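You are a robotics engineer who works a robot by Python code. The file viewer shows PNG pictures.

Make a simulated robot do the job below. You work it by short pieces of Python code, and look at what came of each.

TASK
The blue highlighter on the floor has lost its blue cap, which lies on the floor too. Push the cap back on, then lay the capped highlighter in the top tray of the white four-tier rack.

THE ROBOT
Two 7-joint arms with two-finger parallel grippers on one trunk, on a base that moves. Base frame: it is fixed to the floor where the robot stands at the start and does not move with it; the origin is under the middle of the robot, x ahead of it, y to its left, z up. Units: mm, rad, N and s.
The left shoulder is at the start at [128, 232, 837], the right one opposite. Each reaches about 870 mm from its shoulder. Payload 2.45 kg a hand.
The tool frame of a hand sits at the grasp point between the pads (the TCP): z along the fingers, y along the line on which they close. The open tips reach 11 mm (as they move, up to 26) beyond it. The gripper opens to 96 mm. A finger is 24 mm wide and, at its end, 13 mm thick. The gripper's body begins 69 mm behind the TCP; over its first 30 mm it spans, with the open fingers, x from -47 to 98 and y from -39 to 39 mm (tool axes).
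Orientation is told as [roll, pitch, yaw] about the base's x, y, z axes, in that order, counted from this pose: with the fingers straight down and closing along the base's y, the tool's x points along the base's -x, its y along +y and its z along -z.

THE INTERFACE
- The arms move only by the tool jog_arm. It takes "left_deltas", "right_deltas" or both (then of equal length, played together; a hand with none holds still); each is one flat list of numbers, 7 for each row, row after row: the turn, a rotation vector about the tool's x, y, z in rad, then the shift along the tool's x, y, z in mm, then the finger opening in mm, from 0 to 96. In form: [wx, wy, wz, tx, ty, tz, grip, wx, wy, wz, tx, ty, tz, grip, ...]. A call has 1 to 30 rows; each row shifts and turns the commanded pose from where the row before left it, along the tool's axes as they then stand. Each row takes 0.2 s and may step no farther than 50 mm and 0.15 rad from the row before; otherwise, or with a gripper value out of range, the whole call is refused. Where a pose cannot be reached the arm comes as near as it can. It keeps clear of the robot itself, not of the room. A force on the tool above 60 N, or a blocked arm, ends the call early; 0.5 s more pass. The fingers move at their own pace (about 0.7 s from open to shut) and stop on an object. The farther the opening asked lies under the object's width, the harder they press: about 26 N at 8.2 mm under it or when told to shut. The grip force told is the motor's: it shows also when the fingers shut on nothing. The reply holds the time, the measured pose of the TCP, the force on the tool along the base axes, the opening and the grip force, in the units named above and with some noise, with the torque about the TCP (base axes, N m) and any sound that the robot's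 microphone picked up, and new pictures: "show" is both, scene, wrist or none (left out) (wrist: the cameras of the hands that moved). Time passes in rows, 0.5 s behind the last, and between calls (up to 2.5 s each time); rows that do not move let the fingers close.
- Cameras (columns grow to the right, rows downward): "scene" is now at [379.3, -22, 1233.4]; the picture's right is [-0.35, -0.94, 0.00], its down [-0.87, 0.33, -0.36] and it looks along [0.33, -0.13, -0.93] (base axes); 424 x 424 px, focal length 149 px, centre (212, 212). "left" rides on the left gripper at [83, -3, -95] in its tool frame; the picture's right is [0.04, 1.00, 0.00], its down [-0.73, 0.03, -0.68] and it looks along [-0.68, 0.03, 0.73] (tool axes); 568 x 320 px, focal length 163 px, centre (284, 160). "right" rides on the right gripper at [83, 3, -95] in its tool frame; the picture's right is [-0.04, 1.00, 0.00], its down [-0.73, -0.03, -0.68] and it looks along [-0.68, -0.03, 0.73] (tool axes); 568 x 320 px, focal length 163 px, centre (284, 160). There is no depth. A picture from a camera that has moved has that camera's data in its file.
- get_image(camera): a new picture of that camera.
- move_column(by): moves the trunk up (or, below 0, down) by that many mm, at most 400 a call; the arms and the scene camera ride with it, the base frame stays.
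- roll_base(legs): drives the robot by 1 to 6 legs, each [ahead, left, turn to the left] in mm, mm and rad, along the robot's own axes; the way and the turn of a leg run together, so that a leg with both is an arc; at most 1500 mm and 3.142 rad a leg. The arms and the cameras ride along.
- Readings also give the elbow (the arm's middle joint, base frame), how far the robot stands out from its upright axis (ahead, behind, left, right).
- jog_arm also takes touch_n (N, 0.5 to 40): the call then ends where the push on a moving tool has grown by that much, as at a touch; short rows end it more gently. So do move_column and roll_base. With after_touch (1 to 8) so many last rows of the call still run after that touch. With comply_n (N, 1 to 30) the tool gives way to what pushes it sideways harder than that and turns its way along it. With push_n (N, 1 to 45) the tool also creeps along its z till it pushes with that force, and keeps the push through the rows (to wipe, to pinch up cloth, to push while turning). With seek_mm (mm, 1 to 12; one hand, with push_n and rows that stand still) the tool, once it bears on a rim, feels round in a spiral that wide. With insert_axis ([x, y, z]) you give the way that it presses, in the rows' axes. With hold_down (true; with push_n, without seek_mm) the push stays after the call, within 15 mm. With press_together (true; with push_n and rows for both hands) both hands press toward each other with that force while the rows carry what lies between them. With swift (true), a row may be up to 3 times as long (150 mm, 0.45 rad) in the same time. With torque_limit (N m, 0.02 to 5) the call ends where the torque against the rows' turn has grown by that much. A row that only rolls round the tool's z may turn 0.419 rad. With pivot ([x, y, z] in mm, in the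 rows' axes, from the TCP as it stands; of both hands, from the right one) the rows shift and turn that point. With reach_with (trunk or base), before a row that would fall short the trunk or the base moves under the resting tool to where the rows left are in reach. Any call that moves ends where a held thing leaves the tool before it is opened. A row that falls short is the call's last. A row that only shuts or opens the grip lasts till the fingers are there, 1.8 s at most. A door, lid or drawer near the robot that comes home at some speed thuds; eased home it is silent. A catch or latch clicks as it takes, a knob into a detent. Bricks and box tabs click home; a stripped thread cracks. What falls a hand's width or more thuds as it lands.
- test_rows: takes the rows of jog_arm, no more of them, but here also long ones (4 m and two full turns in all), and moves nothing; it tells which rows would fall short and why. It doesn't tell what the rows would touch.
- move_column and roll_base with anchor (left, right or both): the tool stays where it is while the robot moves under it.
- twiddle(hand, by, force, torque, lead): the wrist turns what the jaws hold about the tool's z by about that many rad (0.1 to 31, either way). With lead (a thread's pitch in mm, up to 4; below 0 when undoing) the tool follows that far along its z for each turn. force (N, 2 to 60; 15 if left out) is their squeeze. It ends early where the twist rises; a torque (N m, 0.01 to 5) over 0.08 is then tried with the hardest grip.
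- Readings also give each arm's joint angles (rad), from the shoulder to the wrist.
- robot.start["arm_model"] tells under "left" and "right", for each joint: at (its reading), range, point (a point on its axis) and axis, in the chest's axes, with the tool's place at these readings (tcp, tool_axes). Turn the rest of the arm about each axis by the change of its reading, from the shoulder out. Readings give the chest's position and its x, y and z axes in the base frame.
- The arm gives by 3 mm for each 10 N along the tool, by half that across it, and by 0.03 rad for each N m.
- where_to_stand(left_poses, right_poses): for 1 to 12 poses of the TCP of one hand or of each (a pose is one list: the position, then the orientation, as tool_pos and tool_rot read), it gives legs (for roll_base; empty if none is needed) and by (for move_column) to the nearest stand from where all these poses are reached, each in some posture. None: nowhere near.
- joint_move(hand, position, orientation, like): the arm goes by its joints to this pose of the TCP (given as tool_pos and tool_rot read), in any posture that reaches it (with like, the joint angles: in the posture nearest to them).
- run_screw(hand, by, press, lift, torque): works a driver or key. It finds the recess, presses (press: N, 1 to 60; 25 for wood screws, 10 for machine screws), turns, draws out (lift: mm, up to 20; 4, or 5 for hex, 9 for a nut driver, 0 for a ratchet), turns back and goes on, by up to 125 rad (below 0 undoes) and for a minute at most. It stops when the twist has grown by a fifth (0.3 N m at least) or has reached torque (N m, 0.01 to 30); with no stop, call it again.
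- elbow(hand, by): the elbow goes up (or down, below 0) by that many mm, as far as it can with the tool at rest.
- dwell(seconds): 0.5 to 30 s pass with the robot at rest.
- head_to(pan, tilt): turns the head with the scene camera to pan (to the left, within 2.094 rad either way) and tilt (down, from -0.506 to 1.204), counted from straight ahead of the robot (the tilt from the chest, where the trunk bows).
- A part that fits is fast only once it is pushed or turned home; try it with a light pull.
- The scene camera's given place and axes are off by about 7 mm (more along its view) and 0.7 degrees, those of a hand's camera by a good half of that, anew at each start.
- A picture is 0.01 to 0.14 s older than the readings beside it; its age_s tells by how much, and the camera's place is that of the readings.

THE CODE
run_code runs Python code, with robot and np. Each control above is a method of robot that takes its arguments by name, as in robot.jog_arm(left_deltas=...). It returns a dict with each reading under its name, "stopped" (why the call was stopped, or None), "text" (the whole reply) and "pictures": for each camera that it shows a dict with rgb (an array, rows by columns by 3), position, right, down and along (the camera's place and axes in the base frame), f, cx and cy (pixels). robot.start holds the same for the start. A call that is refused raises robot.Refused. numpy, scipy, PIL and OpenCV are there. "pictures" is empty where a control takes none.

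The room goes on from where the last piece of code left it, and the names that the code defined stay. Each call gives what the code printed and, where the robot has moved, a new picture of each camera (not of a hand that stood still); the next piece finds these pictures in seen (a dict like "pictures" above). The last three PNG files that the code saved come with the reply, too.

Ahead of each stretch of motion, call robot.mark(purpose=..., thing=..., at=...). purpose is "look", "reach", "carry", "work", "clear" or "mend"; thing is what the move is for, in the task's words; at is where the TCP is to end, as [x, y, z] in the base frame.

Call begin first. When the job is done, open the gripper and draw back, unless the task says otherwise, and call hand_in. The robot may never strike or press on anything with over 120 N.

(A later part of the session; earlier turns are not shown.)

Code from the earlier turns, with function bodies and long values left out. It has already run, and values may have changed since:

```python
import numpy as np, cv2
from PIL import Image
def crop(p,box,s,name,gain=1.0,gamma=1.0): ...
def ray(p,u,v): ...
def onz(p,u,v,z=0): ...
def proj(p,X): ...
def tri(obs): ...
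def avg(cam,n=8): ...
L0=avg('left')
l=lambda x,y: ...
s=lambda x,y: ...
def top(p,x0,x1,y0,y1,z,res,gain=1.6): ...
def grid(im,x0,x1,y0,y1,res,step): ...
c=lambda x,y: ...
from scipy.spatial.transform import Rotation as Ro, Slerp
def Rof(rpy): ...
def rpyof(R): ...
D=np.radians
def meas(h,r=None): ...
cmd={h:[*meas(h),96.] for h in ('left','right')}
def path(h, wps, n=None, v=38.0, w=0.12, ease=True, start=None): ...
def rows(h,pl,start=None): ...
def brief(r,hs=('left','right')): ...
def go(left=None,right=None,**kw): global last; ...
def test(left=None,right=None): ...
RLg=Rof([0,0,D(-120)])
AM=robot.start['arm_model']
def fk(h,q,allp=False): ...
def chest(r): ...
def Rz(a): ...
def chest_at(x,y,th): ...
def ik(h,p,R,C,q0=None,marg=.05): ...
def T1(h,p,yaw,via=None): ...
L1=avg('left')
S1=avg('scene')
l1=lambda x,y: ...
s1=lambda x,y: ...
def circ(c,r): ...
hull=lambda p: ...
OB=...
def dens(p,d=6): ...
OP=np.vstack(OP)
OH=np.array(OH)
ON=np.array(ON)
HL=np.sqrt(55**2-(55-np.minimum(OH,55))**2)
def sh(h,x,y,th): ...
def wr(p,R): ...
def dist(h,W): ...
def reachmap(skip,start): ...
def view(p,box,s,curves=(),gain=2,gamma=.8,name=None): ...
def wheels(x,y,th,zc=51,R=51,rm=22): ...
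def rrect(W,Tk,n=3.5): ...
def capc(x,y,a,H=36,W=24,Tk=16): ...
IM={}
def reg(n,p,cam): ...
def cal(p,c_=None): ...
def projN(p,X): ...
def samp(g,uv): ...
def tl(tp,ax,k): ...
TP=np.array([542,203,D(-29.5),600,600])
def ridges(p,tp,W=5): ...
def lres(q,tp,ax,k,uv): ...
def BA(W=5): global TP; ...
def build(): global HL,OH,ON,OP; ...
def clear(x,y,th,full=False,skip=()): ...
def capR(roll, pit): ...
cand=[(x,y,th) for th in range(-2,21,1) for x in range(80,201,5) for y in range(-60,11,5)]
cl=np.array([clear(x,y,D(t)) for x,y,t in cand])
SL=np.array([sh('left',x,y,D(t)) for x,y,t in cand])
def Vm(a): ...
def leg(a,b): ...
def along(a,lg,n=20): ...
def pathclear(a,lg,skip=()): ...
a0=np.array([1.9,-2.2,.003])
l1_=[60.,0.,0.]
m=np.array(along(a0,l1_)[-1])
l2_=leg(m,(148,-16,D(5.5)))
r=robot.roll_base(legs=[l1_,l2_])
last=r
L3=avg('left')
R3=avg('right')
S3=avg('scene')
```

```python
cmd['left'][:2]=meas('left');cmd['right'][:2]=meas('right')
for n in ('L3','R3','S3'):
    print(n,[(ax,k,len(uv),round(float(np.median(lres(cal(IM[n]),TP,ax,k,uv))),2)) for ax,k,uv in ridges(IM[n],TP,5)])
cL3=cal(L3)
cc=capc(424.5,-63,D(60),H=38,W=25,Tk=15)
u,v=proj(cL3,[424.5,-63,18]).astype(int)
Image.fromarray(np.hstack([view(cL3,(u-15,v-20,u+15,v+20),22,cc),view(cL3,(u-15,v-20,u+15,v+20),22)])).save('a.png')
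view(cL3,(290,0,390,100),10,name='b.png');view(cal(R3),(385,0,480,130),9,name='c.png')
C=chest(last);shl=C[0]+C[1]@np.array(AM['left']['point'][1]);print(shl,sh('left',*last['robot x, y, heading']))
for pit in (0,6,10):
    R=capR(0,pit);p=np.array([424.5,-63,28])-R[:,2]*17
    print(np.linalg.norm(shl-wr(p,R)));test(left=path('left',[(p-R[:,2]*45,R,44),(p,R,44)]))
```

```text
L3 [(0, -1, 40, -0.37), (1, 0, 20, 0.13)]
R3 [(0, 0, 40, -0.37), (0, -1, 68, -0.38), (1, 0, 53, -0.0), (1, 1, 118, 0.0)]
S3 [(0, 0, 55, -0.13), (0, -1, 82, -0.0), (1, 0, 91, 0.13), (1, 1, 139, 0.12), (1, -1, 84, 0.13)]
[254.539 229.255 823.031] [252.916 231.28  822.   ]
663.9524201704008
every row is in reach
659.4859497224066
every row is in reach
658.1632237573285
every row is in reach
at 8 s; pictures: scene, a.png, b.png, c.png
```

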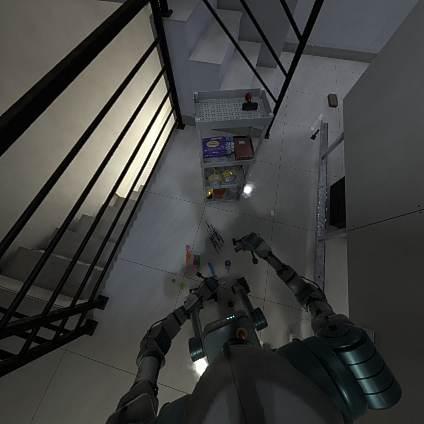

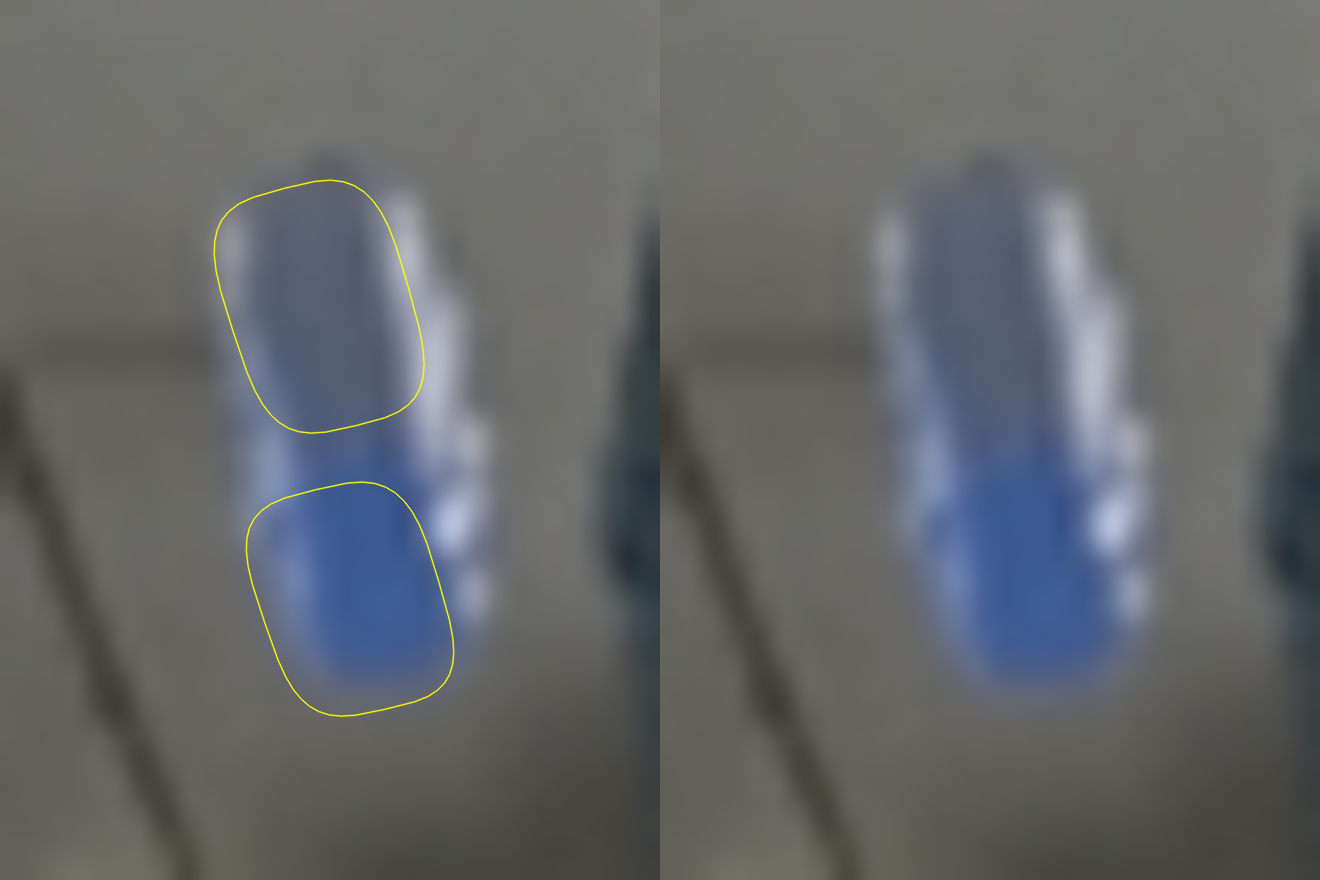

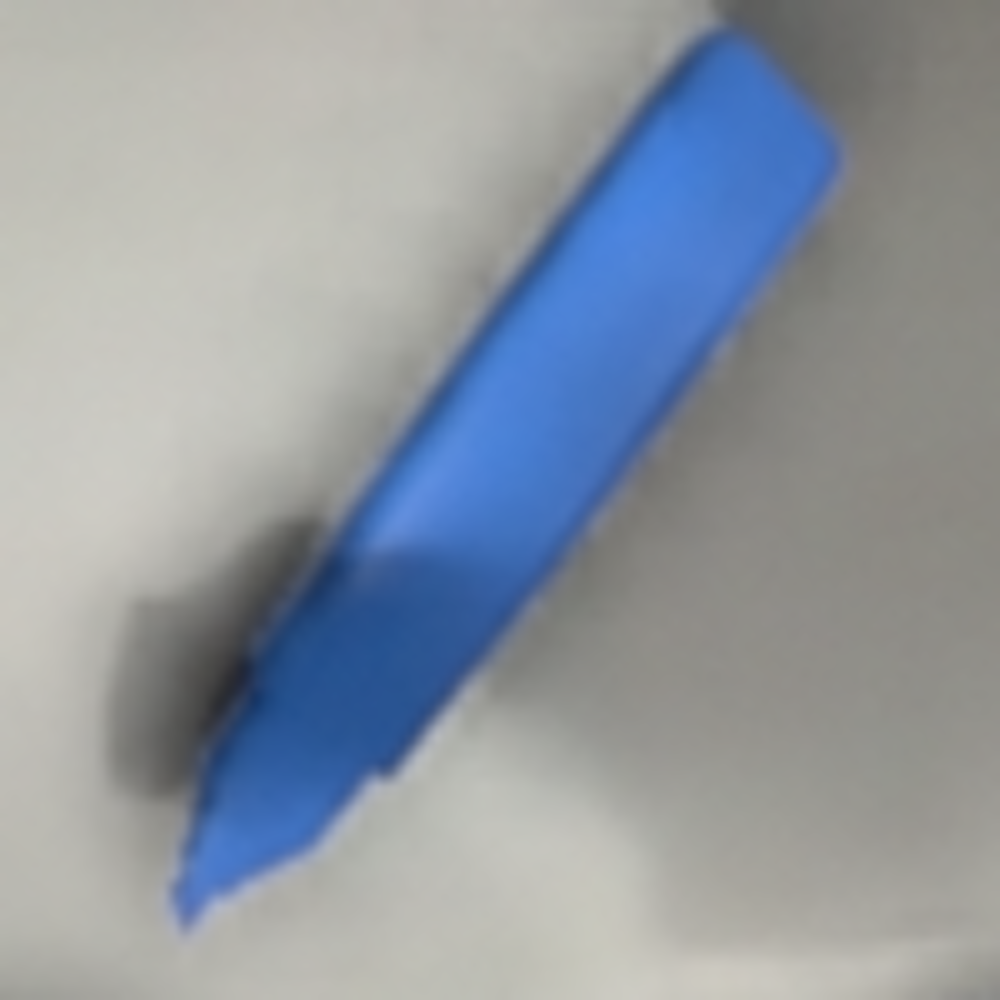

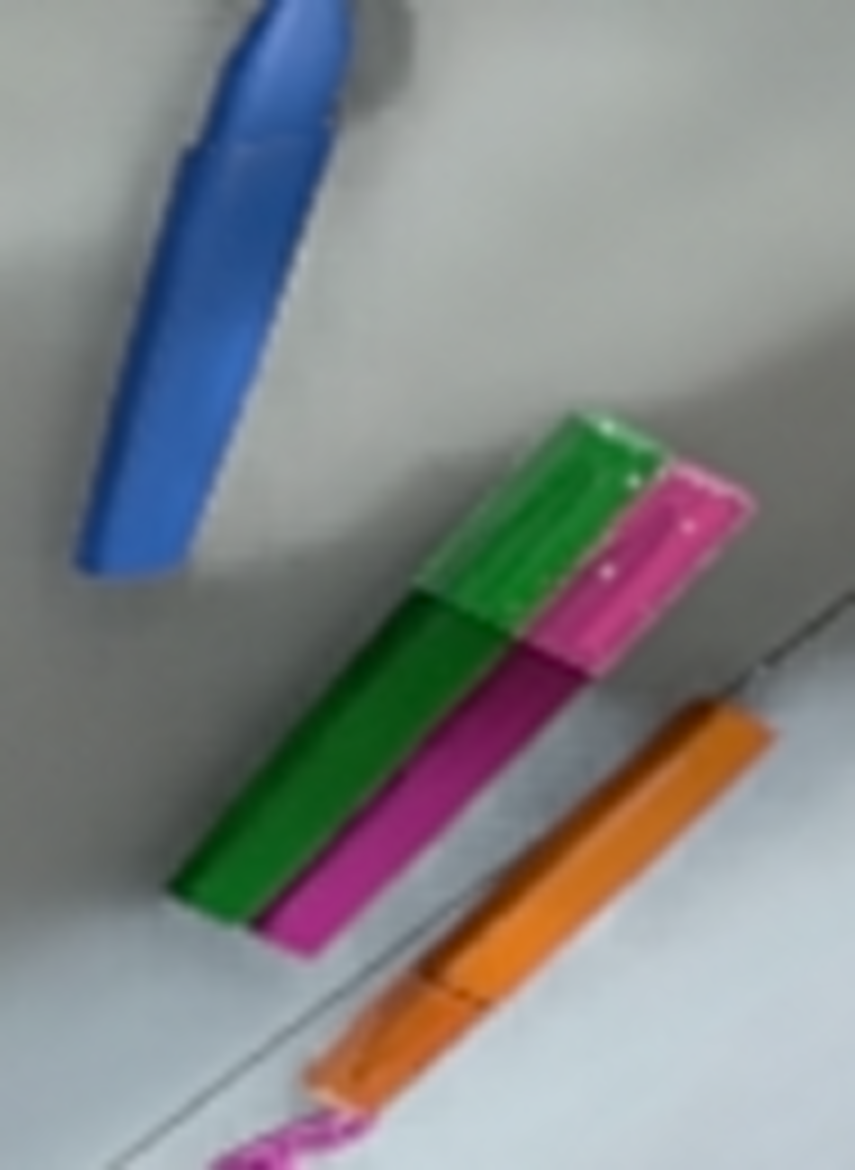

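```python
RC=capR(0,8);pC=np.array([425.3,-63,28])-RC[:,2]*17
robot.mark(purpose='reach',thing='blue cap',at=[float(a) for a in pC])
r=go(left=path('left',[(pC-RC[:,2]*36,RC,40)],v=30,w=.1))
L4=avg('left');reg('L4',L4,'left');cL4=cal(L4)
crop(L4,(0,0,568,320),3,'a.png',2.2,0.75)
cc=capc(425,-63,D(60),H=37,W=24.5,Tk=15)
u,v=proj(cL4,[425,-63,18]).astype(int)
Image.fromarray(np.hstack([view(cL4,(u-22,v-30,u+22,v+30),16,cc),view(cL4,(u-22,v-30,u+22,v+30),16)])).save('b.png');print(u,v)
```

```text
t 9.7 stopped: None
left [428.6, -57.0, 79.3] [0.001, -0.142, -2.093] F [-0.3, -0.5, 0.0] M [0.0, -0.03, 0.01] w 39.2 0.1 q [0.74, -0.065, -1.248, 0.871, 0.295, -0.915, -1.107] elb [322.5, 183.2, 487.2]
right [613.7, -228.0, 286.6] [0.002, 0.003, 0.091] F [0.7, 0.1, -0.9] M [-0.04, 0.02, -0.03] w 95.9 0.1 q [0.552, 0.443, -0.335, 1.827, 0.403, -1.627, 0.408] elb [325.3, -370.1, 509.3]
left joints allow a turn about the tool's z of [2.618, -0.524]
281 114
at 10 s; pictures: scene, left, a.png, b.png
```

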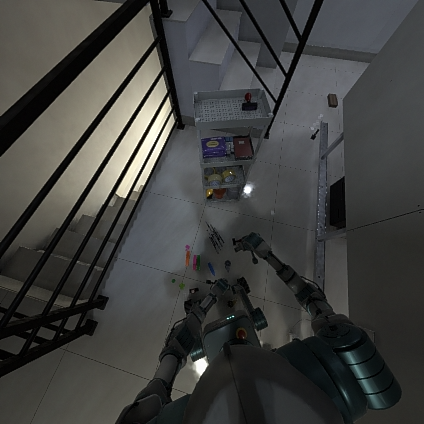

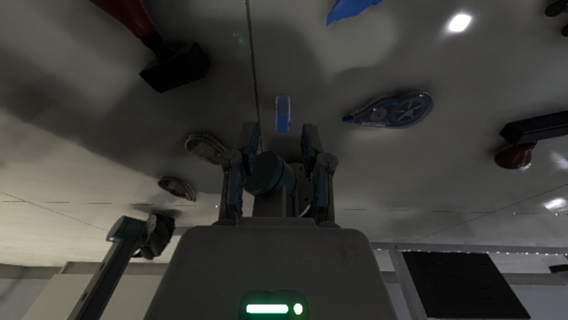

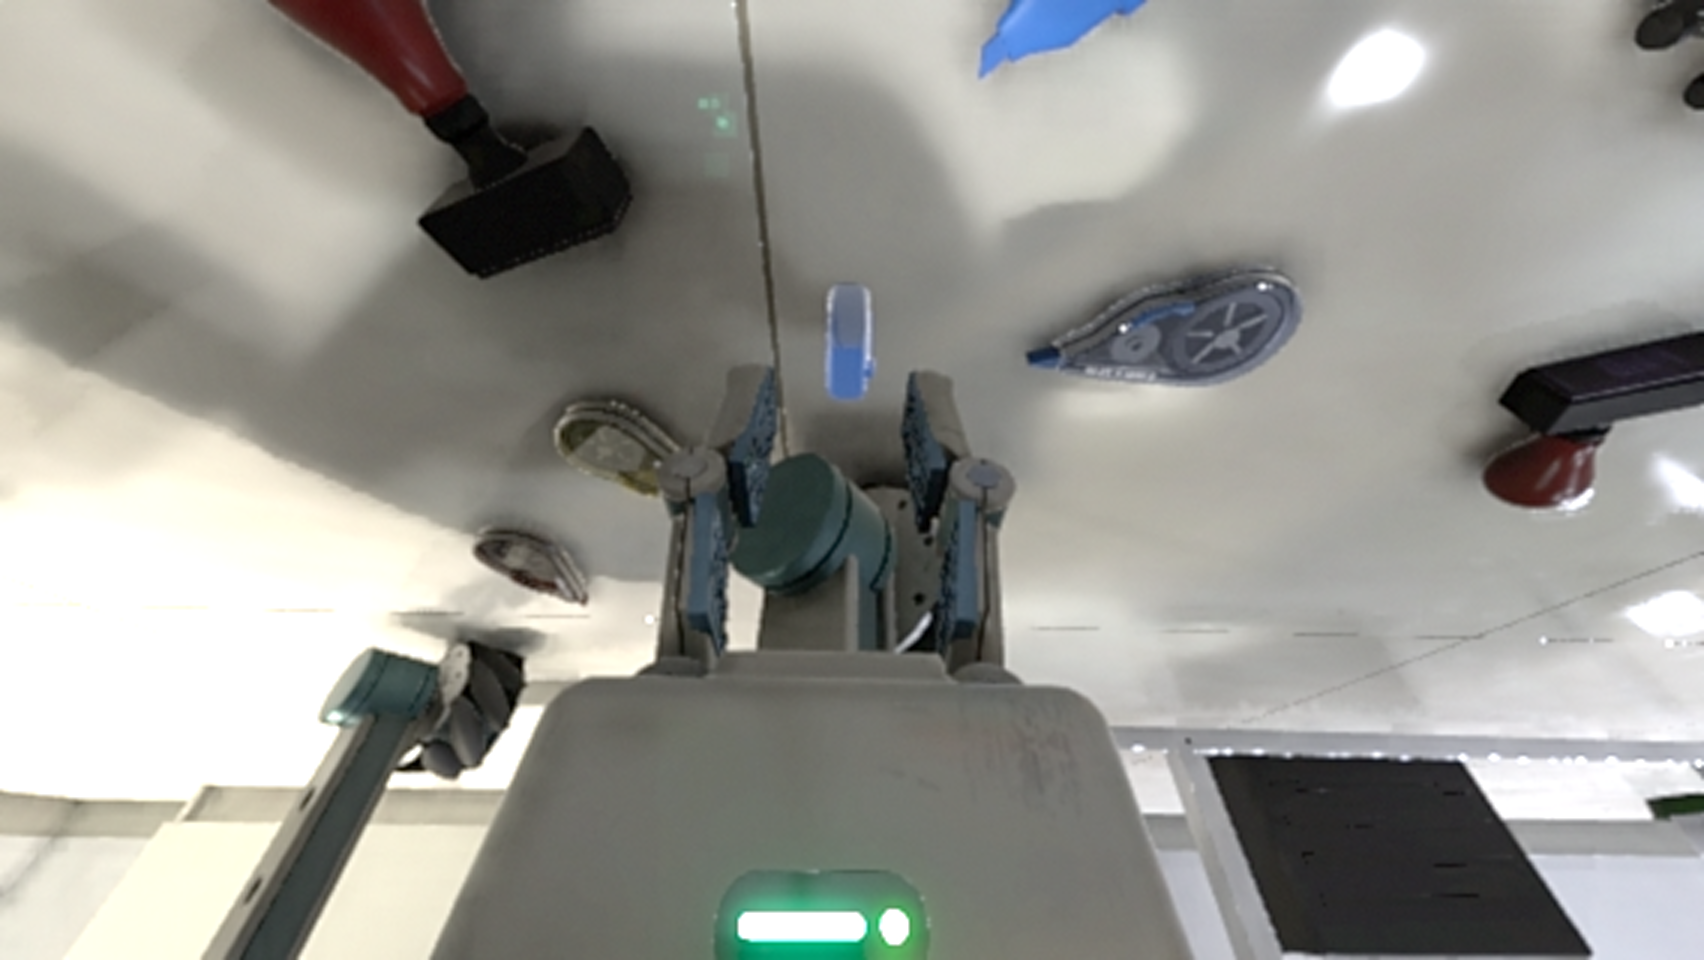

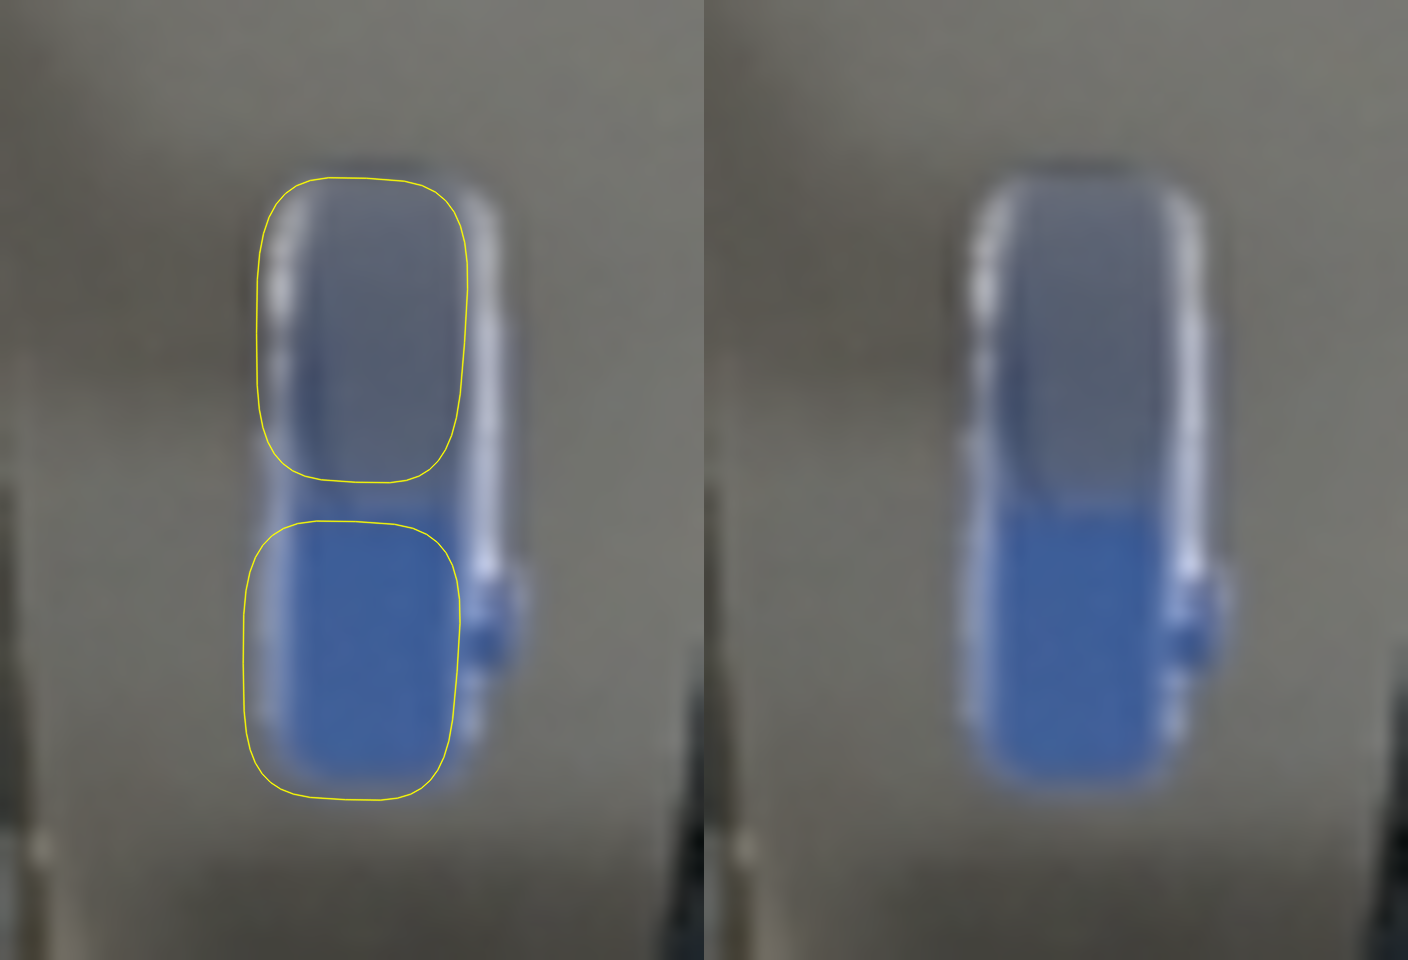

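```python
BA(2.5)
def intool(p,h,r=None):
    P_,R=meas(h,r);q=dict(p);q['position']=R.T@(p['position']-P_)
    for k in ('right','down','along'): q[k]=R.T@p[k]
    return q
tL=intool(L4,'left');tR=intool(avg('right',2),'right');tR['cam']='right'
for t in (tL,tR): print({k:t[k] for k in ('position','right','down','along')})
def onpl(p,u,v,ax,val):
    o,d=ray(p,u,v);return o+d*(val-o[ax])/d[ax]
c_=cal(tL)
view(cal(L4),(225,105,340,185),12,name='a.png',gain=3)
print(onpl(c_,775/3,369/3,0,11),onpl(c_,908/3,373/3,0,11),onpl(c_,775/3,369/3,1,-19.8),onpl(c_,908/3,373/3,1,19.8))
cL4=cal(L4);print(onz(cL4,259+(1080-704)/16,84+650/16,37),onz(cL4,259+(1087-704)/16,84+165/16,0))
```

```text
left [ 2.45   2.094 -7.386 -0.001  0.001 -0.006] [1.002 1.106 0.912 0.002 0.002 0.002]
right [-0.135 -1.252 -3.386 -0.001  0.004 -0.001] [1.158 1.244 0.869 0.002 0.002 0.002]
scene [ 1.935 -0.389  3.694  0.003 -0.001 -0.002] [3.144 3.345 3.137 0.003 0.002 0.003]
[547.816 210.314  -0.518 596.809 597.61 ] 14.994125319826667
L0 [(0, 0, 97, 0.08, 0.08), (0, -1, 81, -0.04, 0.04), (1, 0, 101, 0.16, 0.16), (1, 1, 52, -0.14, 0.14)]
L1 [(0, -1, 75, 0.29, 0.29), (1, 0, 64, 0.02, 0.02), (1, -1, 21, -0.19, 0.19)]
L2 [(0, -1, 55, 0.07, 0.07), (1, 0, 70, 0.02, 0.02), (1, -1, 16, 0.03, 0.09)]
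R0 [(0, 0, 51, 0.24, 0.24), (0, -1, 64, 0.18, 0.18), (1, 0, 116, -0.11, 0.11), (1, 1, 109, -0.11, 0.11)]
R2 [(0, 0, 43, -0.03, 0.07), (0, -1, 65, -0.08, 0.08), (1, 0, 102, 0.15, 0.15), (1, 1, 107, 0.16, 0.16)]
S1 [(0, 0, 87, -0.13, 0.13), (0, -1, 45, 0.1, 0.11), (1, 0, 131, -0.04, 0.05), (1, 1, 134, -0.03, 0.07), (1, -1, 94, -0.03, 0.04)]
S2 [(0, 0, 92, -0.07, 0.12), (0, -1, 45, 0.0, 0.13), (1, 0, 110, -0.03, 0.05), (1, 1, 128, -0.03, 0.06), (1, -1, 98, -0.04, 0.05)]
L3 [(0, -1, 39, -0.13, 0.13), (1, 0, 20, 0.01, 0.03)]
R3 [(0, 0, 41, -0.14, 0.15), (0, -1, 68, -0.03, 0.09), (1, 0, 53, 0.0, 0.06), (1, 1, 118, -0.05, 0.05)]
S3 [(0, 0, 57, -0.06, 0.07), (0, -1, 82, 0.05, 0.08), (1, 0, 89, 0.06, 0.06), (1, 1, 144, 0.04, 0.06), (1, -1, 85, 0.07, 0.07)]
L4 [(0, -1, 12, -0.57, 0.57)]
{'position': array([ 81.76 ,  -2.575, -95.535]), 'right': array([ 0.041,  0.999, -0.   ]), 'down': array([-0.735,  0.03 , -0.677]), 'along': array([-0.677,  0.028,  0.736])}
{'position': array([ 82.501,   2.672, -95.248]), 'right': array([-0.04 ,  0.999,  0.002]), 'down': array([-0.734, -0.028, -0.679]), 'along': array([-0.678, -0.028,  0.734])}
[ 11.   -19.91  24.96] [11.    19.351 25.858] [ 11.415 -19.8    24.248] [ 9.298 19.8   28.794]
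[426.997 -63.147  37.   ] [432.55  -52.489   0.   ]
at 10 s; pictures: a.png
```

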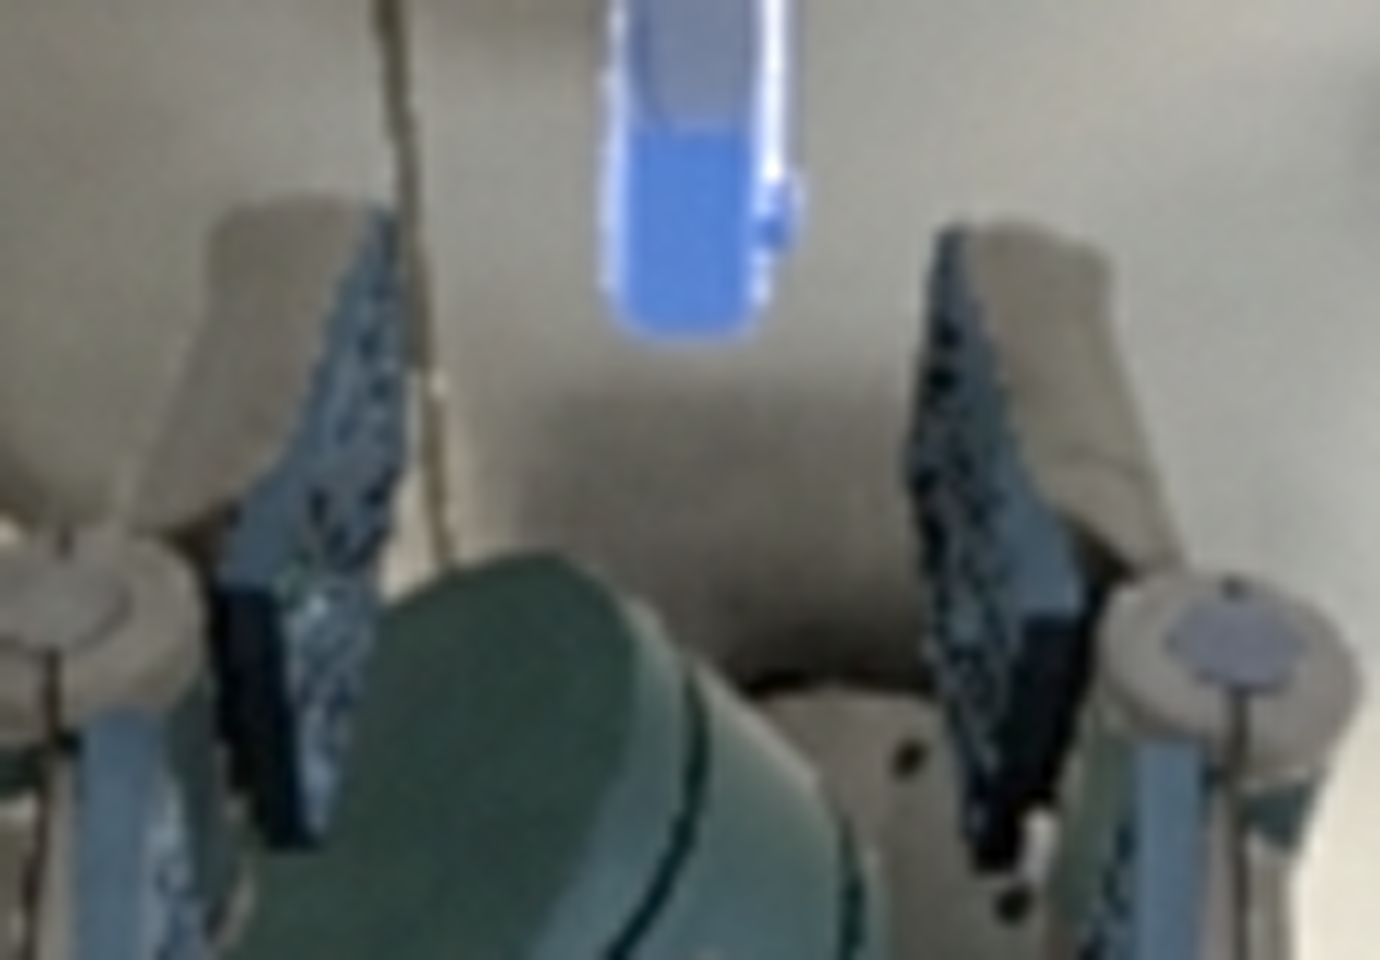

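```python
pC=np.array([427.7,-63.7,27])-RC[:,2]*16
print(np.linalg.norm(shl-wr(pC,RC)))
pl=path('left',[(pC,RC,34)],n=4)+[(pC,RC,g) for g in (30,24,18,10,0)]
test(left=pl)
robot.mark(purpose='reach',thing='blue cap',at=[float(a) for a in pC])
r=go(left=pl)
L5=avg('left');L5['cam']='left';r5=r
view(cal(L5),(235,95,330,185),11,name='a.png',gain=3);
```

```text
661.6071447888085
every row is in reach
t 12.6 stopped: None
left [427.2, -63.4, 41.9] [-0.001, -0.14, -2.093] F [-0.7, -0.3, 2.9] M [0.0, 0.0, 0.0] w 16.8 25.3 q [0.796, -0.276, -1.227, 0.379, 0.358, -0.651, -1.22] elb [340.3, 116.9, 506.7]
right [613.6, -228.0, 286.5] [0.002, 0.003, 0.091] F [0.3, -0.5, 0.8] M [-0.01, -0.03, 0.01] w 95.9 0.0 q [0.552, 0.443, -0.335, 1.827, 0.401, -1.627, 0.408] elb [325.3, -370.1, 509.3]
left_mean force [-0.07, 0.45, 1.36]
right_mean force [-0.06, 0.18, -0.25]
left joints allow a turn about the tool's z of [1.92, -4.363]
at 13 s; pictures: scene, left, a.png
```

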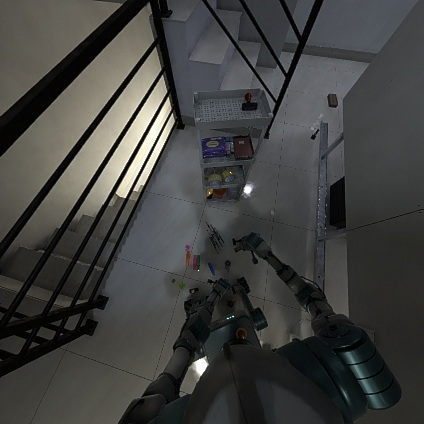

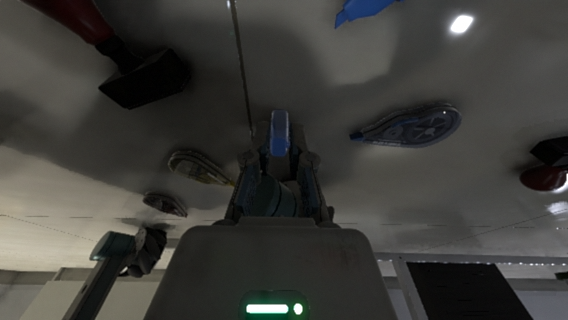

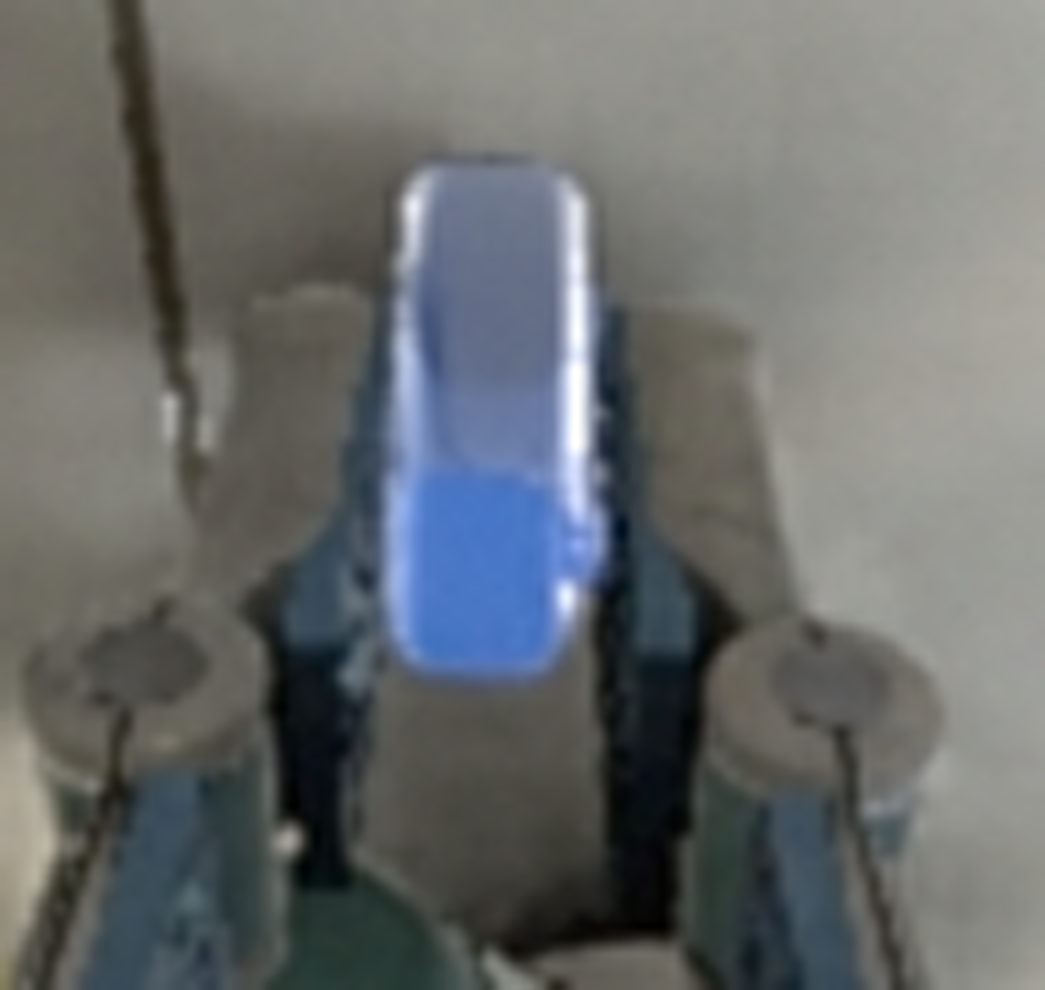

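```python
S5=avg('scene');S5['cam']='scene';cS3=cal(S3);cS1=cal(S1)
view(cS1,(160,65,245,115),16,name='a.png',gain=1.7);view(cS3,(188,80,278,135),16,name='b.png',gain=1.7)
b=(470.,620.,-60.,50.)
Image.fromarray(np.hstack([grid(top(cal(p),*b,7.5,.22,2),*b,.22,20) for p in (L3,R3,L0)])).save('c.png')
```

```text
at 13 s; pictures: a.png, b.png, c.png
```

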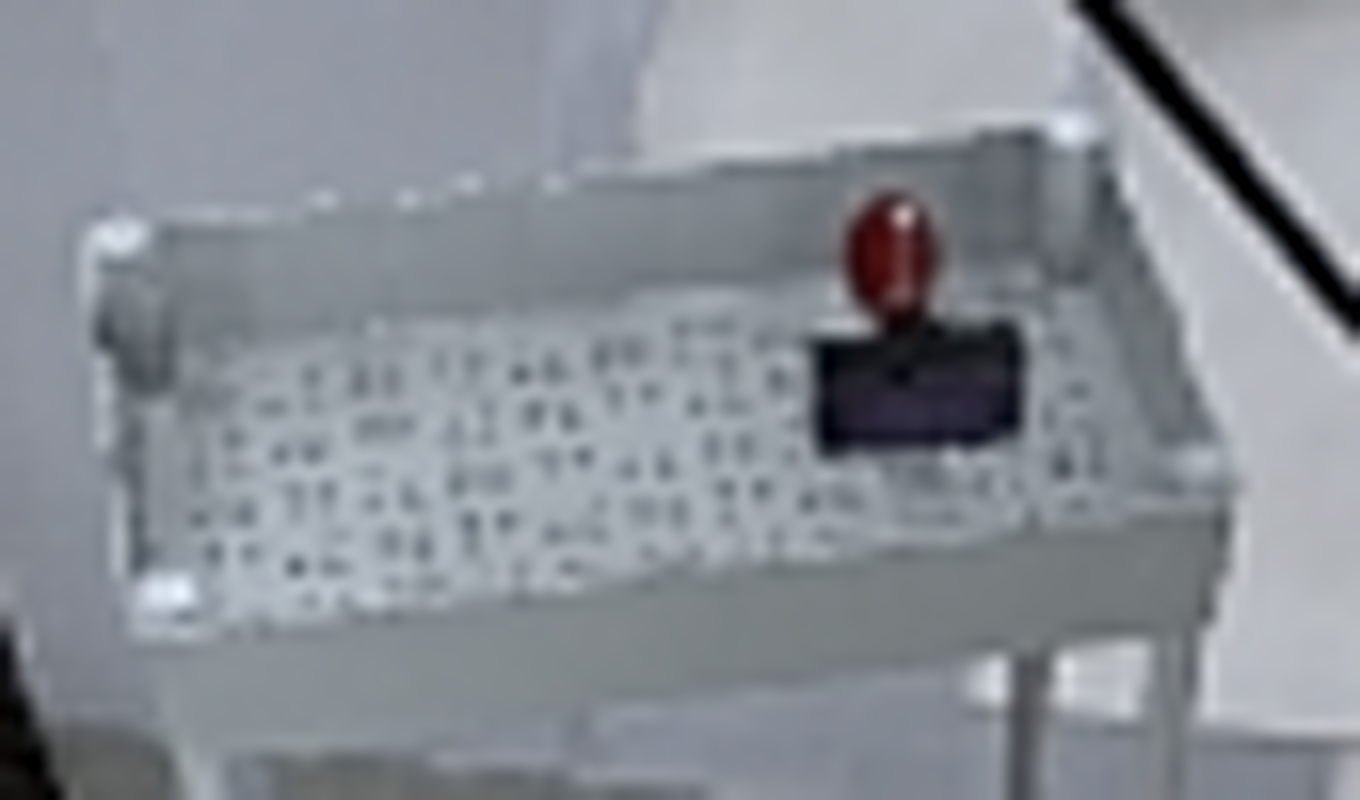

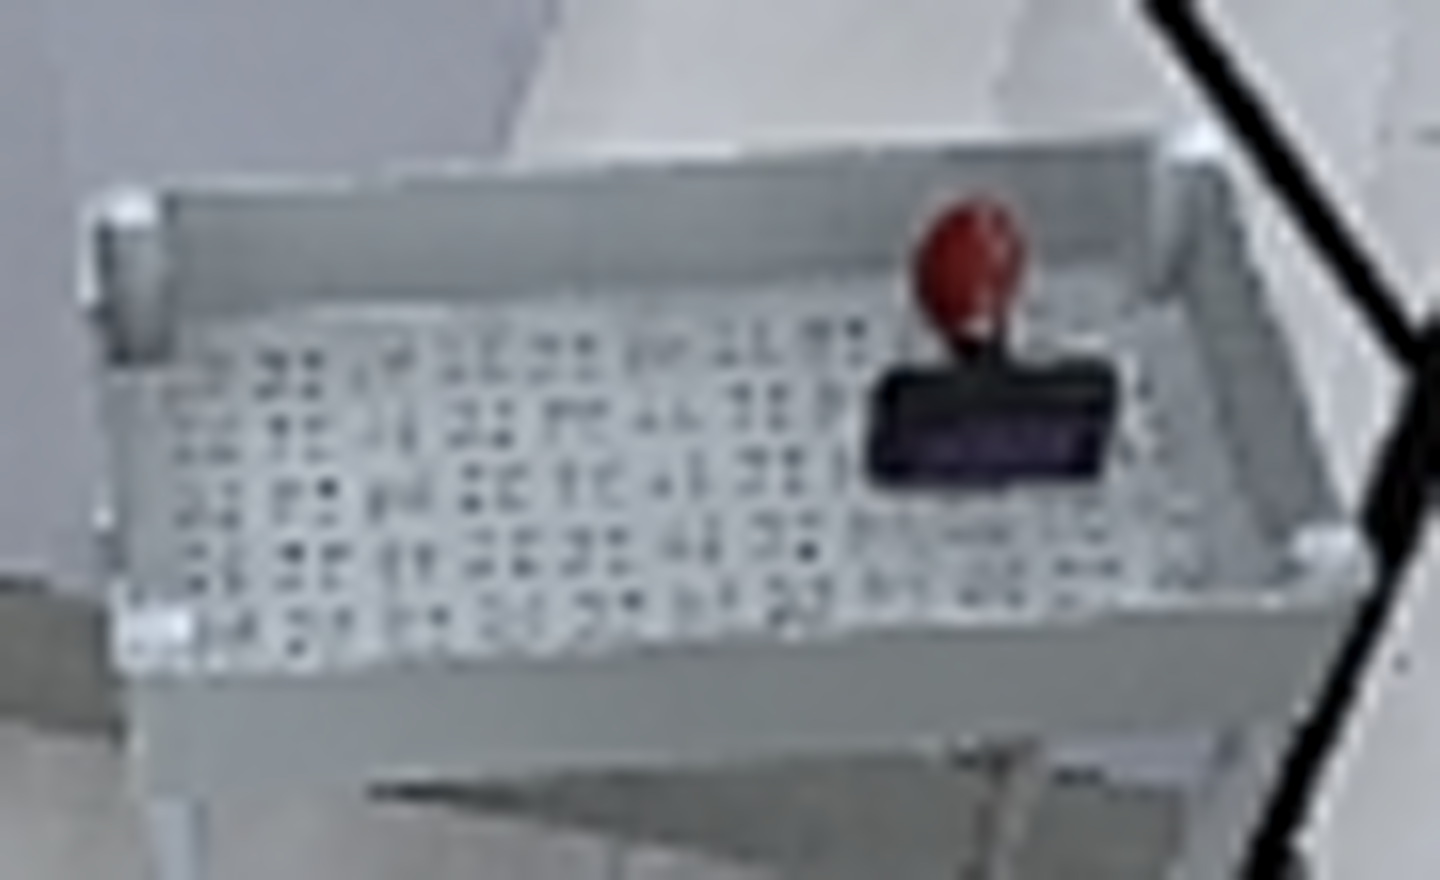

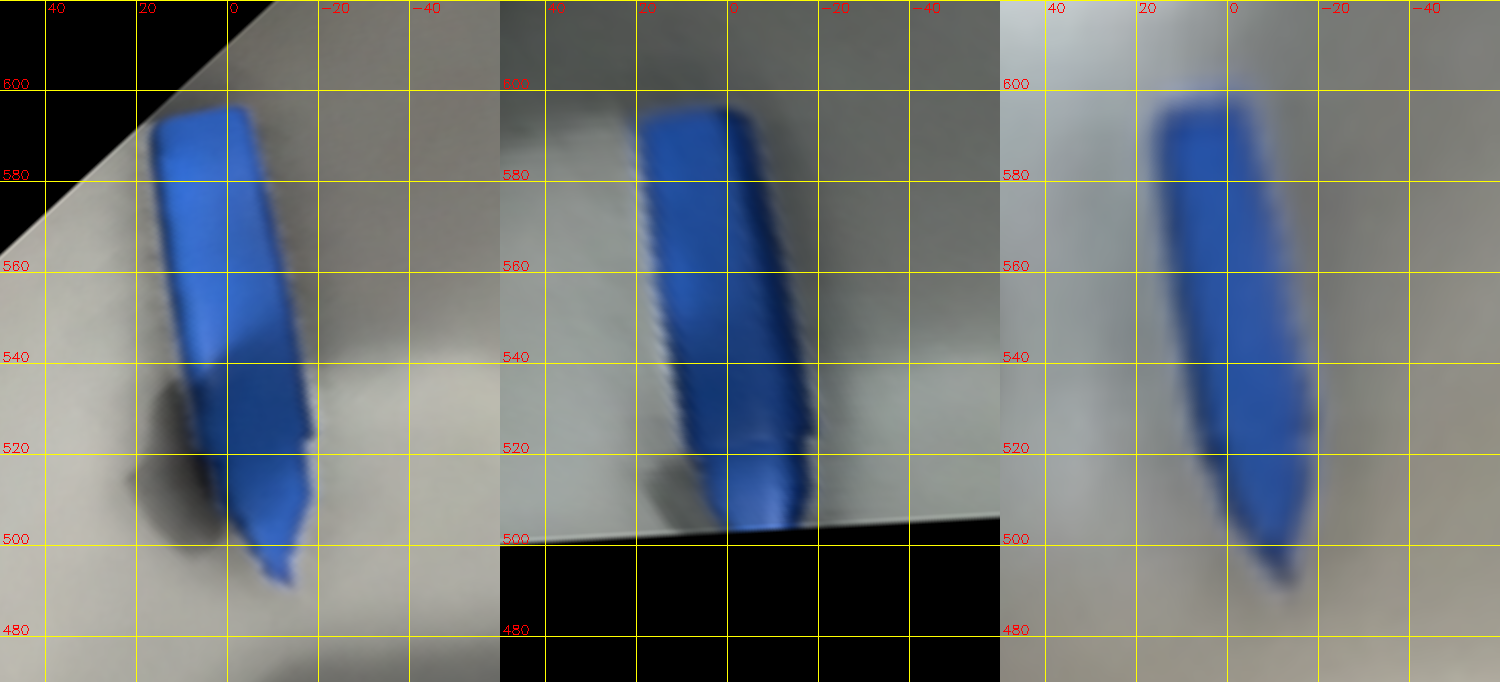

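```python
A_=lambda x,y:(cS1,160+x/16,65+y/16);B_=lambda x,y:(cS3,188+x/16,80+y/16)
for n,a,b in (('FL',(165,597),(160,628)),('FR',(1195,462),(1322,545)),('BL',(118,237),(128,210)),('BR',(1068,128),(1195,143)),('knob',(892,255),(968,265)),('BLfoot',(145,392),(138,362)),('stampL',(820,455),(870,487))):
    print(n,tri([A_(*a),B_(*b)]))
cR3=cal(R3);print(onz(cR3,708/3,562/3,0),onz(cR3,935/3,592/3,0))
xs=np.arange(120,361,10);ys=np.arange(-40,181,10);ths=np.arange(3,52,2)
X,Y,Tt=np.meshgrid(xs,ys,D(ths),indexing='ij')
for skip in (('cap',),('cap','body')):
  G,B=reachmap(skip,(140,-10,5))
  for pit in (-12,-20):
    db=dist('right',wr([548,-2,27],Rof([0,D(pit),D(10)])));dr=dist('right',wr([1135,-210,790],Rof([0,D(pit),0])))
    for nm,m in ((('body645',db<645),('body650',db<650)) if len(skip)==1 else (('rack645',dr<645),('rack610',dr<610))):
        sc=np.where(m,B+np.minimum(G,35)*.01-1e-4*np.sqrt((X-150)**2+Y**2+(290*Tt)**2),-1);print(pit,nm)
        for i in np.argsort(-sc.ravel())[:3]:
            i=np.unravel_index(i,sc.shape);print('   ',X[i],Y[i],ths[i[2]],'path',B[i],'d',db[i].round(),dr[i].round(),clear(X[i],Y[i],Tt[i],True,skip))
C=chest(last);shr=C[0]+C[1]@np.array(AM['right']['point'][1])
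for pit in (-10,-15,-20): print(np.linalg.norm(shr-wr([545,-2,27],Rof([0,D(pit),D(10)]))))
```

```text
FL (array([1097.305,  -95.559,  784.809]), [array([ 0.1, -0.1]), array([-0.1,  0.1])])
FR (array([1043.942, -384.083,  788.909]), [array([ 0. , -0.1]), array([-0.1,  0.1])])
BL (array([1234.965, -120.904,  797.765]), [array([ 0., -0.]), array([-0. ,  0.1])])
BR (array([1177.262, -399.075,  803.365]), [array([ 0.1, -0.2]), array([-0.1,  0.2])])
knob (array([1199.122, -351.804,  768.567]), [array([ 0., -0.]), array([-0.,  0.])])
BLfoot (array([1235.024, -118.988,  758.457]), [array([ 0.2, -0.2]), array([-0.2,  0.3])])
stampL (array([1144.531, -307.2  ,  750.693]), [array([-0.,  0.]), array([ 0., -0.])])
[1030.706 -385.106    0.   ] [1081.433  -87.632    0.   ]
-12 body645
    160 20 9 path 30.0 d 645.0 785.0 {'yel': 51, 'blu': 37, 'st1': 54, 'st2': 46, 'knob2': 40}
    160 40 7 path 30.0 d 643.0 793.0 {'yel': 45, 'blu': 40, 'st1': 42, 'st2': 42, 'clip': 67, 'knob2': 39}
    160 30 9 path 30.0 d 642.0 785.0 {'yel': 50, 'blu': 35, 'st1': 44, 'st2': 47, 'knob2': 43}
-12 body650
    150 30 7 path 30.0 d 649.0 802.0 {'yel': 36, 'blu': 51, 'st1': 51, 'st2': 50, 'knob2': 45}
    160 30 7 path 30.0 d 646.0 792.0 {'yel': 46, 'blu': 41, 'st1': 52, 'st2': 42, 'clip': 67, 'knob2': 36}
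    160 10 9 path 30.0 d 648.0 785.0 {'yel': 52, 'blu': 38, 'st1': 64, 'st2': 40, 'strip': 63, 'knob': 64, 'knob2': 38}
-20 body645
    160 30 7 path 30.0 d 645.0 763.0 {'yel': 46, 'blu': 41, 'st1': 52, 'st2': 42, 'clip': 67, 'knob2': 36}
    160 20 9 path 30.0 d 644.0 756.0 {'yel': 51, 'blu': 37, 'st1': 54, 'st2': 46, 'knob2': 40}
    150 40 7 path 30.0 d 645.0 774.0 {'yel': 35, 'blu': 50, 'st1': 41, 'st2': 52, 'knob2': 48}
-20 body650
    150 20 7 path 30.0 d 650.0 773.0 {'yel': 37, 'blu': 53, 'st1': 61, 'st2': 43, 'knob': 67, 'knob2': 44}
    150 30 7 path 30.0 d 647.0 773.0 {'yel': 36, 'blu': 51, 'st1': 51, 'st2': 50, 'knob2': 45}
    150 10 9 path 30.0 d 649.0 766.0 {'yel': 42, 'blu': 48, 'st1': 62, 'st2': 48, 'strip': 58, 'knob': 65, 'knob2': 48}
-12 rack645
    250 40 31 path 10.0 d 599.0 644.0 {'red': 35, 'blu': 41, 'clip': 65, 'hl': 42}
    250 30 33 path 10.0 d 599.0 640.0 {'red': 51, 'blu': 41, 'hl': 41}
    240 20 35 path 10.0 d 600.0 645.0 {'red': 61, 'blu': 40, 'st2': 66, 'hl': 42}
-12 rack610
    270 -10 39 path 10.0 d 601.0 607.0 {'blu': 36, 'st2': 54, 'pens': 53, 'hl': 38}
    270 -20 41 path 10.0 d 601.0 604.0 {'blu': 36, 'st2': 57, 'pens': 54, 'hl': 40}
    270 -30 43 path 10.0 d 602.0 601.0 {'blu': 36, 'st2': 61, 'pens': 55, 'hl': 43}
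-20 rack645
    220 20 33 path 10.0 d 608.0 638.0 {'red': 43, 'blu': 35, 'st1': 55, 'st2': 64, 'knob': 66, 'hl': 59}
    210 10 35 path 10.0 d 608.0 643.0 {'red': 53, 'blu': 35, 'st1': 44, 'st2': 62, 'knob': 58, 'hl': 63}
    230 30 33 path 10.0 d 606.0 630.0 {'red': 40, 'blu': 43, 'st1': 67, 'st2': 60, 'hl': 46}
-20 rack610
    250 20 35 path 10.0 d 606.0 607.0 {'red': 66, 'blu': 40, 'hl': 40}
    260 20 35 path 10.0 d 607.0 598.0 {'blu': 43, 'st2': 67, 'pens': 65, 'hl': 36}
    250 10 37 path 10.0 d 607.0 603.0 {'blu': 41, 'hl': 40}
667.7269628779901
664.8741121614376
664.0048806466175
at 13 s; pictures: none, as the robot has not moved
```

```python
OB['blu']=(circ((545,-131),25)+[(495,-104),(495,-121),(520,-100)],15);OB['blutip']=([(477,-105),(477,-110),(495,-104),(495,-121)],11);build()
xs=np.arange(120,401,6);ys=np.arange(-130,261,6);ths=np.arange(-15,58,2)
X,Y,Tt=np.meshgrid(xs,ys,D(ths),indexing='ij')
import time;t0=time.time()
G,B=reachmap(('cap','body'),(156,20,9));print(time.time()-t0)
for pit in (-15,-22,-30):
    dr=dist('right',wr([1125,-235,790],Rof([0,D(pit),0])))
    for nm,m in (('rack655',dr<655),('rack640',dr<640)):
        sc=np.where(m,B+np.minimum(G,35)*.01-1e-4*np.sqrt((X-150)**2+Y**2+(290*Tt)**2),-1);print(pit,nm)
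        for i in np.argsort(-sc.ravel())[:2]:
            i=np.unravel_index(i,sc.shape);print('   ',X[i],Y[i],ths[i[2]],'path',B[i],'d',dr[i].round(),clear(X[i],Y[i],Tt[i],True,('cap','body')))
dr=dist('right',[1125,-235,822])
for m in range(8,34,2):
    i=np.unravel_index(np.where(B>=m,dr,9999).argmin(),B.shape);print(m,X[i],Y[i],ths[i[2]],dr[i].round(),clear(X[i],Y[i],Tt[i],True,('cap','body')))
```

```text
8.424872636795044
-15 rack655
    216 20 33 path 12.0 d 655.0 {'red': 41, 'blu': 36, 'st1': 51, 'st2': 63, 'knob': 63, 'hl': 61, 'blutip': 38}
    222 20 33 path 12.0 d 649.0 {'red': 44, 'blu': 35, 'st1': 56, 'st2': 65, 'knob': 68, 'hl': 58, 'blutip': 38}
-15 rack640
    240 32 31 path 12.0 d 637.0 {'red': 37, 'blu': 35, 'hl': 52, 'blutip': 44}
    246 38 31 path 12.0 d 633.0 {'red': 35, 'blu': 40, 'clip': 68, 'hl': 44, 'blutip': 52}
-22 rack655
    204 20 33 path 12.0 d 641.0 {'red': 37, 'blu': 39, 'st1': 39, 'st2': 60, 'knob': 52, 'hl': 67, 'blutip': 38}
    210 20 33 path 12.0 d 636.0 {'red': 38, 'blu': 37, 'st1': 45, 'st2': 61, 'knob': 58, 'hl': 64, 'blutip': 38}
-22 rack640
    210 20 33 path 12.0 d 636.0 {'red': 38, 'blu': 37, 'st1': 45, 'st2': 61, 'knob': 58, 'hl': 64, 'blutip': 38}
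    216 20 33 path 12.0 d 630.0 {'red': 41, 'blu': 36, 'st1': 51, 'st2': 63, 'knob': 63, 'hl': 61, 'blutip': 38}
-30 rack655
    192 -52 17 path 16.0 d 653.0 {'blu': 16, 'st2': 29, 'strip': 17, 'knob': 26, 'knob2': 32, 'blutip': 20}
    198 -58 17 path 14.0 d 647.0 {'blu': 17, 'st2': 22, 'strip': 15, 'knob': 18, 'knob2': 23, 'blutip': 22}
-30 rack640
    204 20 33 path 12.0 d 614.0 {'red': 37, 'blu': 39, 'st1': 39, 'st2': 60, 'knob': 52, 'hl': 67, 'blutip': 38}
    210 20 33 path 12.0 d 608.0 {'red': 38, 'blu': 37, 'st1': 45, 'st2': 61, 'knob': 58, 'hl': 64, 'blutip': 38}
8 354 -94 57 520.0 {'red': 12, 'st2': 32, 'pens': 8, 'knob': 41, 'knob2': 31, 'hl': 23}
10 354 -82 55 521.0 {'red': 11, 'st2': 24, 'clip': 69, 'pens': 10, 'knob': 53, 'knob2': 28, 'hl': 19}
12 348 -88 57 527.0 {'red': 17, 'st2': 39, 'pens': 15, 'knob': 47, 'knob2': 39, 'hl': 18}
14 198 -58 17 733.0 {'blu': 17, 'st2': 22, 'strip': 15, 'knob': 18, 'knob2': 23, 'blutip': 22}
16 192 -52 17 739.0 {'blu': 16, 'st2': 29, 'strip': 17, 'knob': 26, 'knob2': 32, 'blutip': 20}
18 186 -46 17 745.0 {'blu': 18, 'st2': 35, 'strip': 20, 'knob': 33, 'knob2': 40, 'blutip': 18}
20 192 -46 15 746.0 {'blu': 21, 'st2': 21, 'clip': 69, 'strip': 24, 'knob': 24, 'knob2': 25, 'blutip': 24}
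22 186 -40 15 752.0 {'blu': 23, 'st2': 27, 'strip': 26, 'knob': 32, 'knob2': 34, 'blutip': 23}
24 174 -34 15 764.0 {'blu': 32, 'st2': 39, 'strip': 25, 'knob': 41, 'knob2': 45, 'blutip': 25}
26 168 -28 15 770.0 {'blu': 36, 'st2': 46, 'strip': 28, 'knob': 48, 'knob2': 49, 'blutip': 27}
28 174 -28 13 771.0 {'blu': 36, 'st2': 31, 'strip': 32, 'knob': 39, 'knob2': 39, 'blutip': 30}
30 174 -28 13 771.0 {'blu': 36, 'st2': 31, 'strip': 32, 'knob': 39, 'knob2': 39, 'blutip': 30}
32 156 -16 15 782.0 {'yel': 61, 'blu': 45, 'st1': 65, 'st2': 62, 'strip': 32, 'knob': 63, 'knob2': 59, 'blutip': 35}
at 13 s; pictures: none, as the robot has not moved
```

```python
cL1,cL3,cL4,cL5=[cal(p) for p in (L1,L3,L4,L5)]
print('tape tip',tri([(cL1,1275/3,130/3),(cL3,1025/3,403/3),(cL4,1027/3,358/3)]))
ws=wheels(143.5,-13,.091,zc=52,R=52,rm=28)
view(cL3,(0,0,400,260),4,ws,name='a.png')
view(cL4,(90,0,340,270),5,ws,gain=3.5,name='b.png')
Image.fromarray(np.hstack([view(cL1,(255,20,325,90),10,gain=4),view(cL4,(135,30,215,100),10,gain=6)])).save('c.png')
```

```text
tape tip (array([ 482.922, -112.591,    4.134]), [array([0.2, 0. ]), array([-0.1, -0.3]), array([-0.1,  0.4])])
at 13 s; pictures: a.png, b.png, c.png
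```

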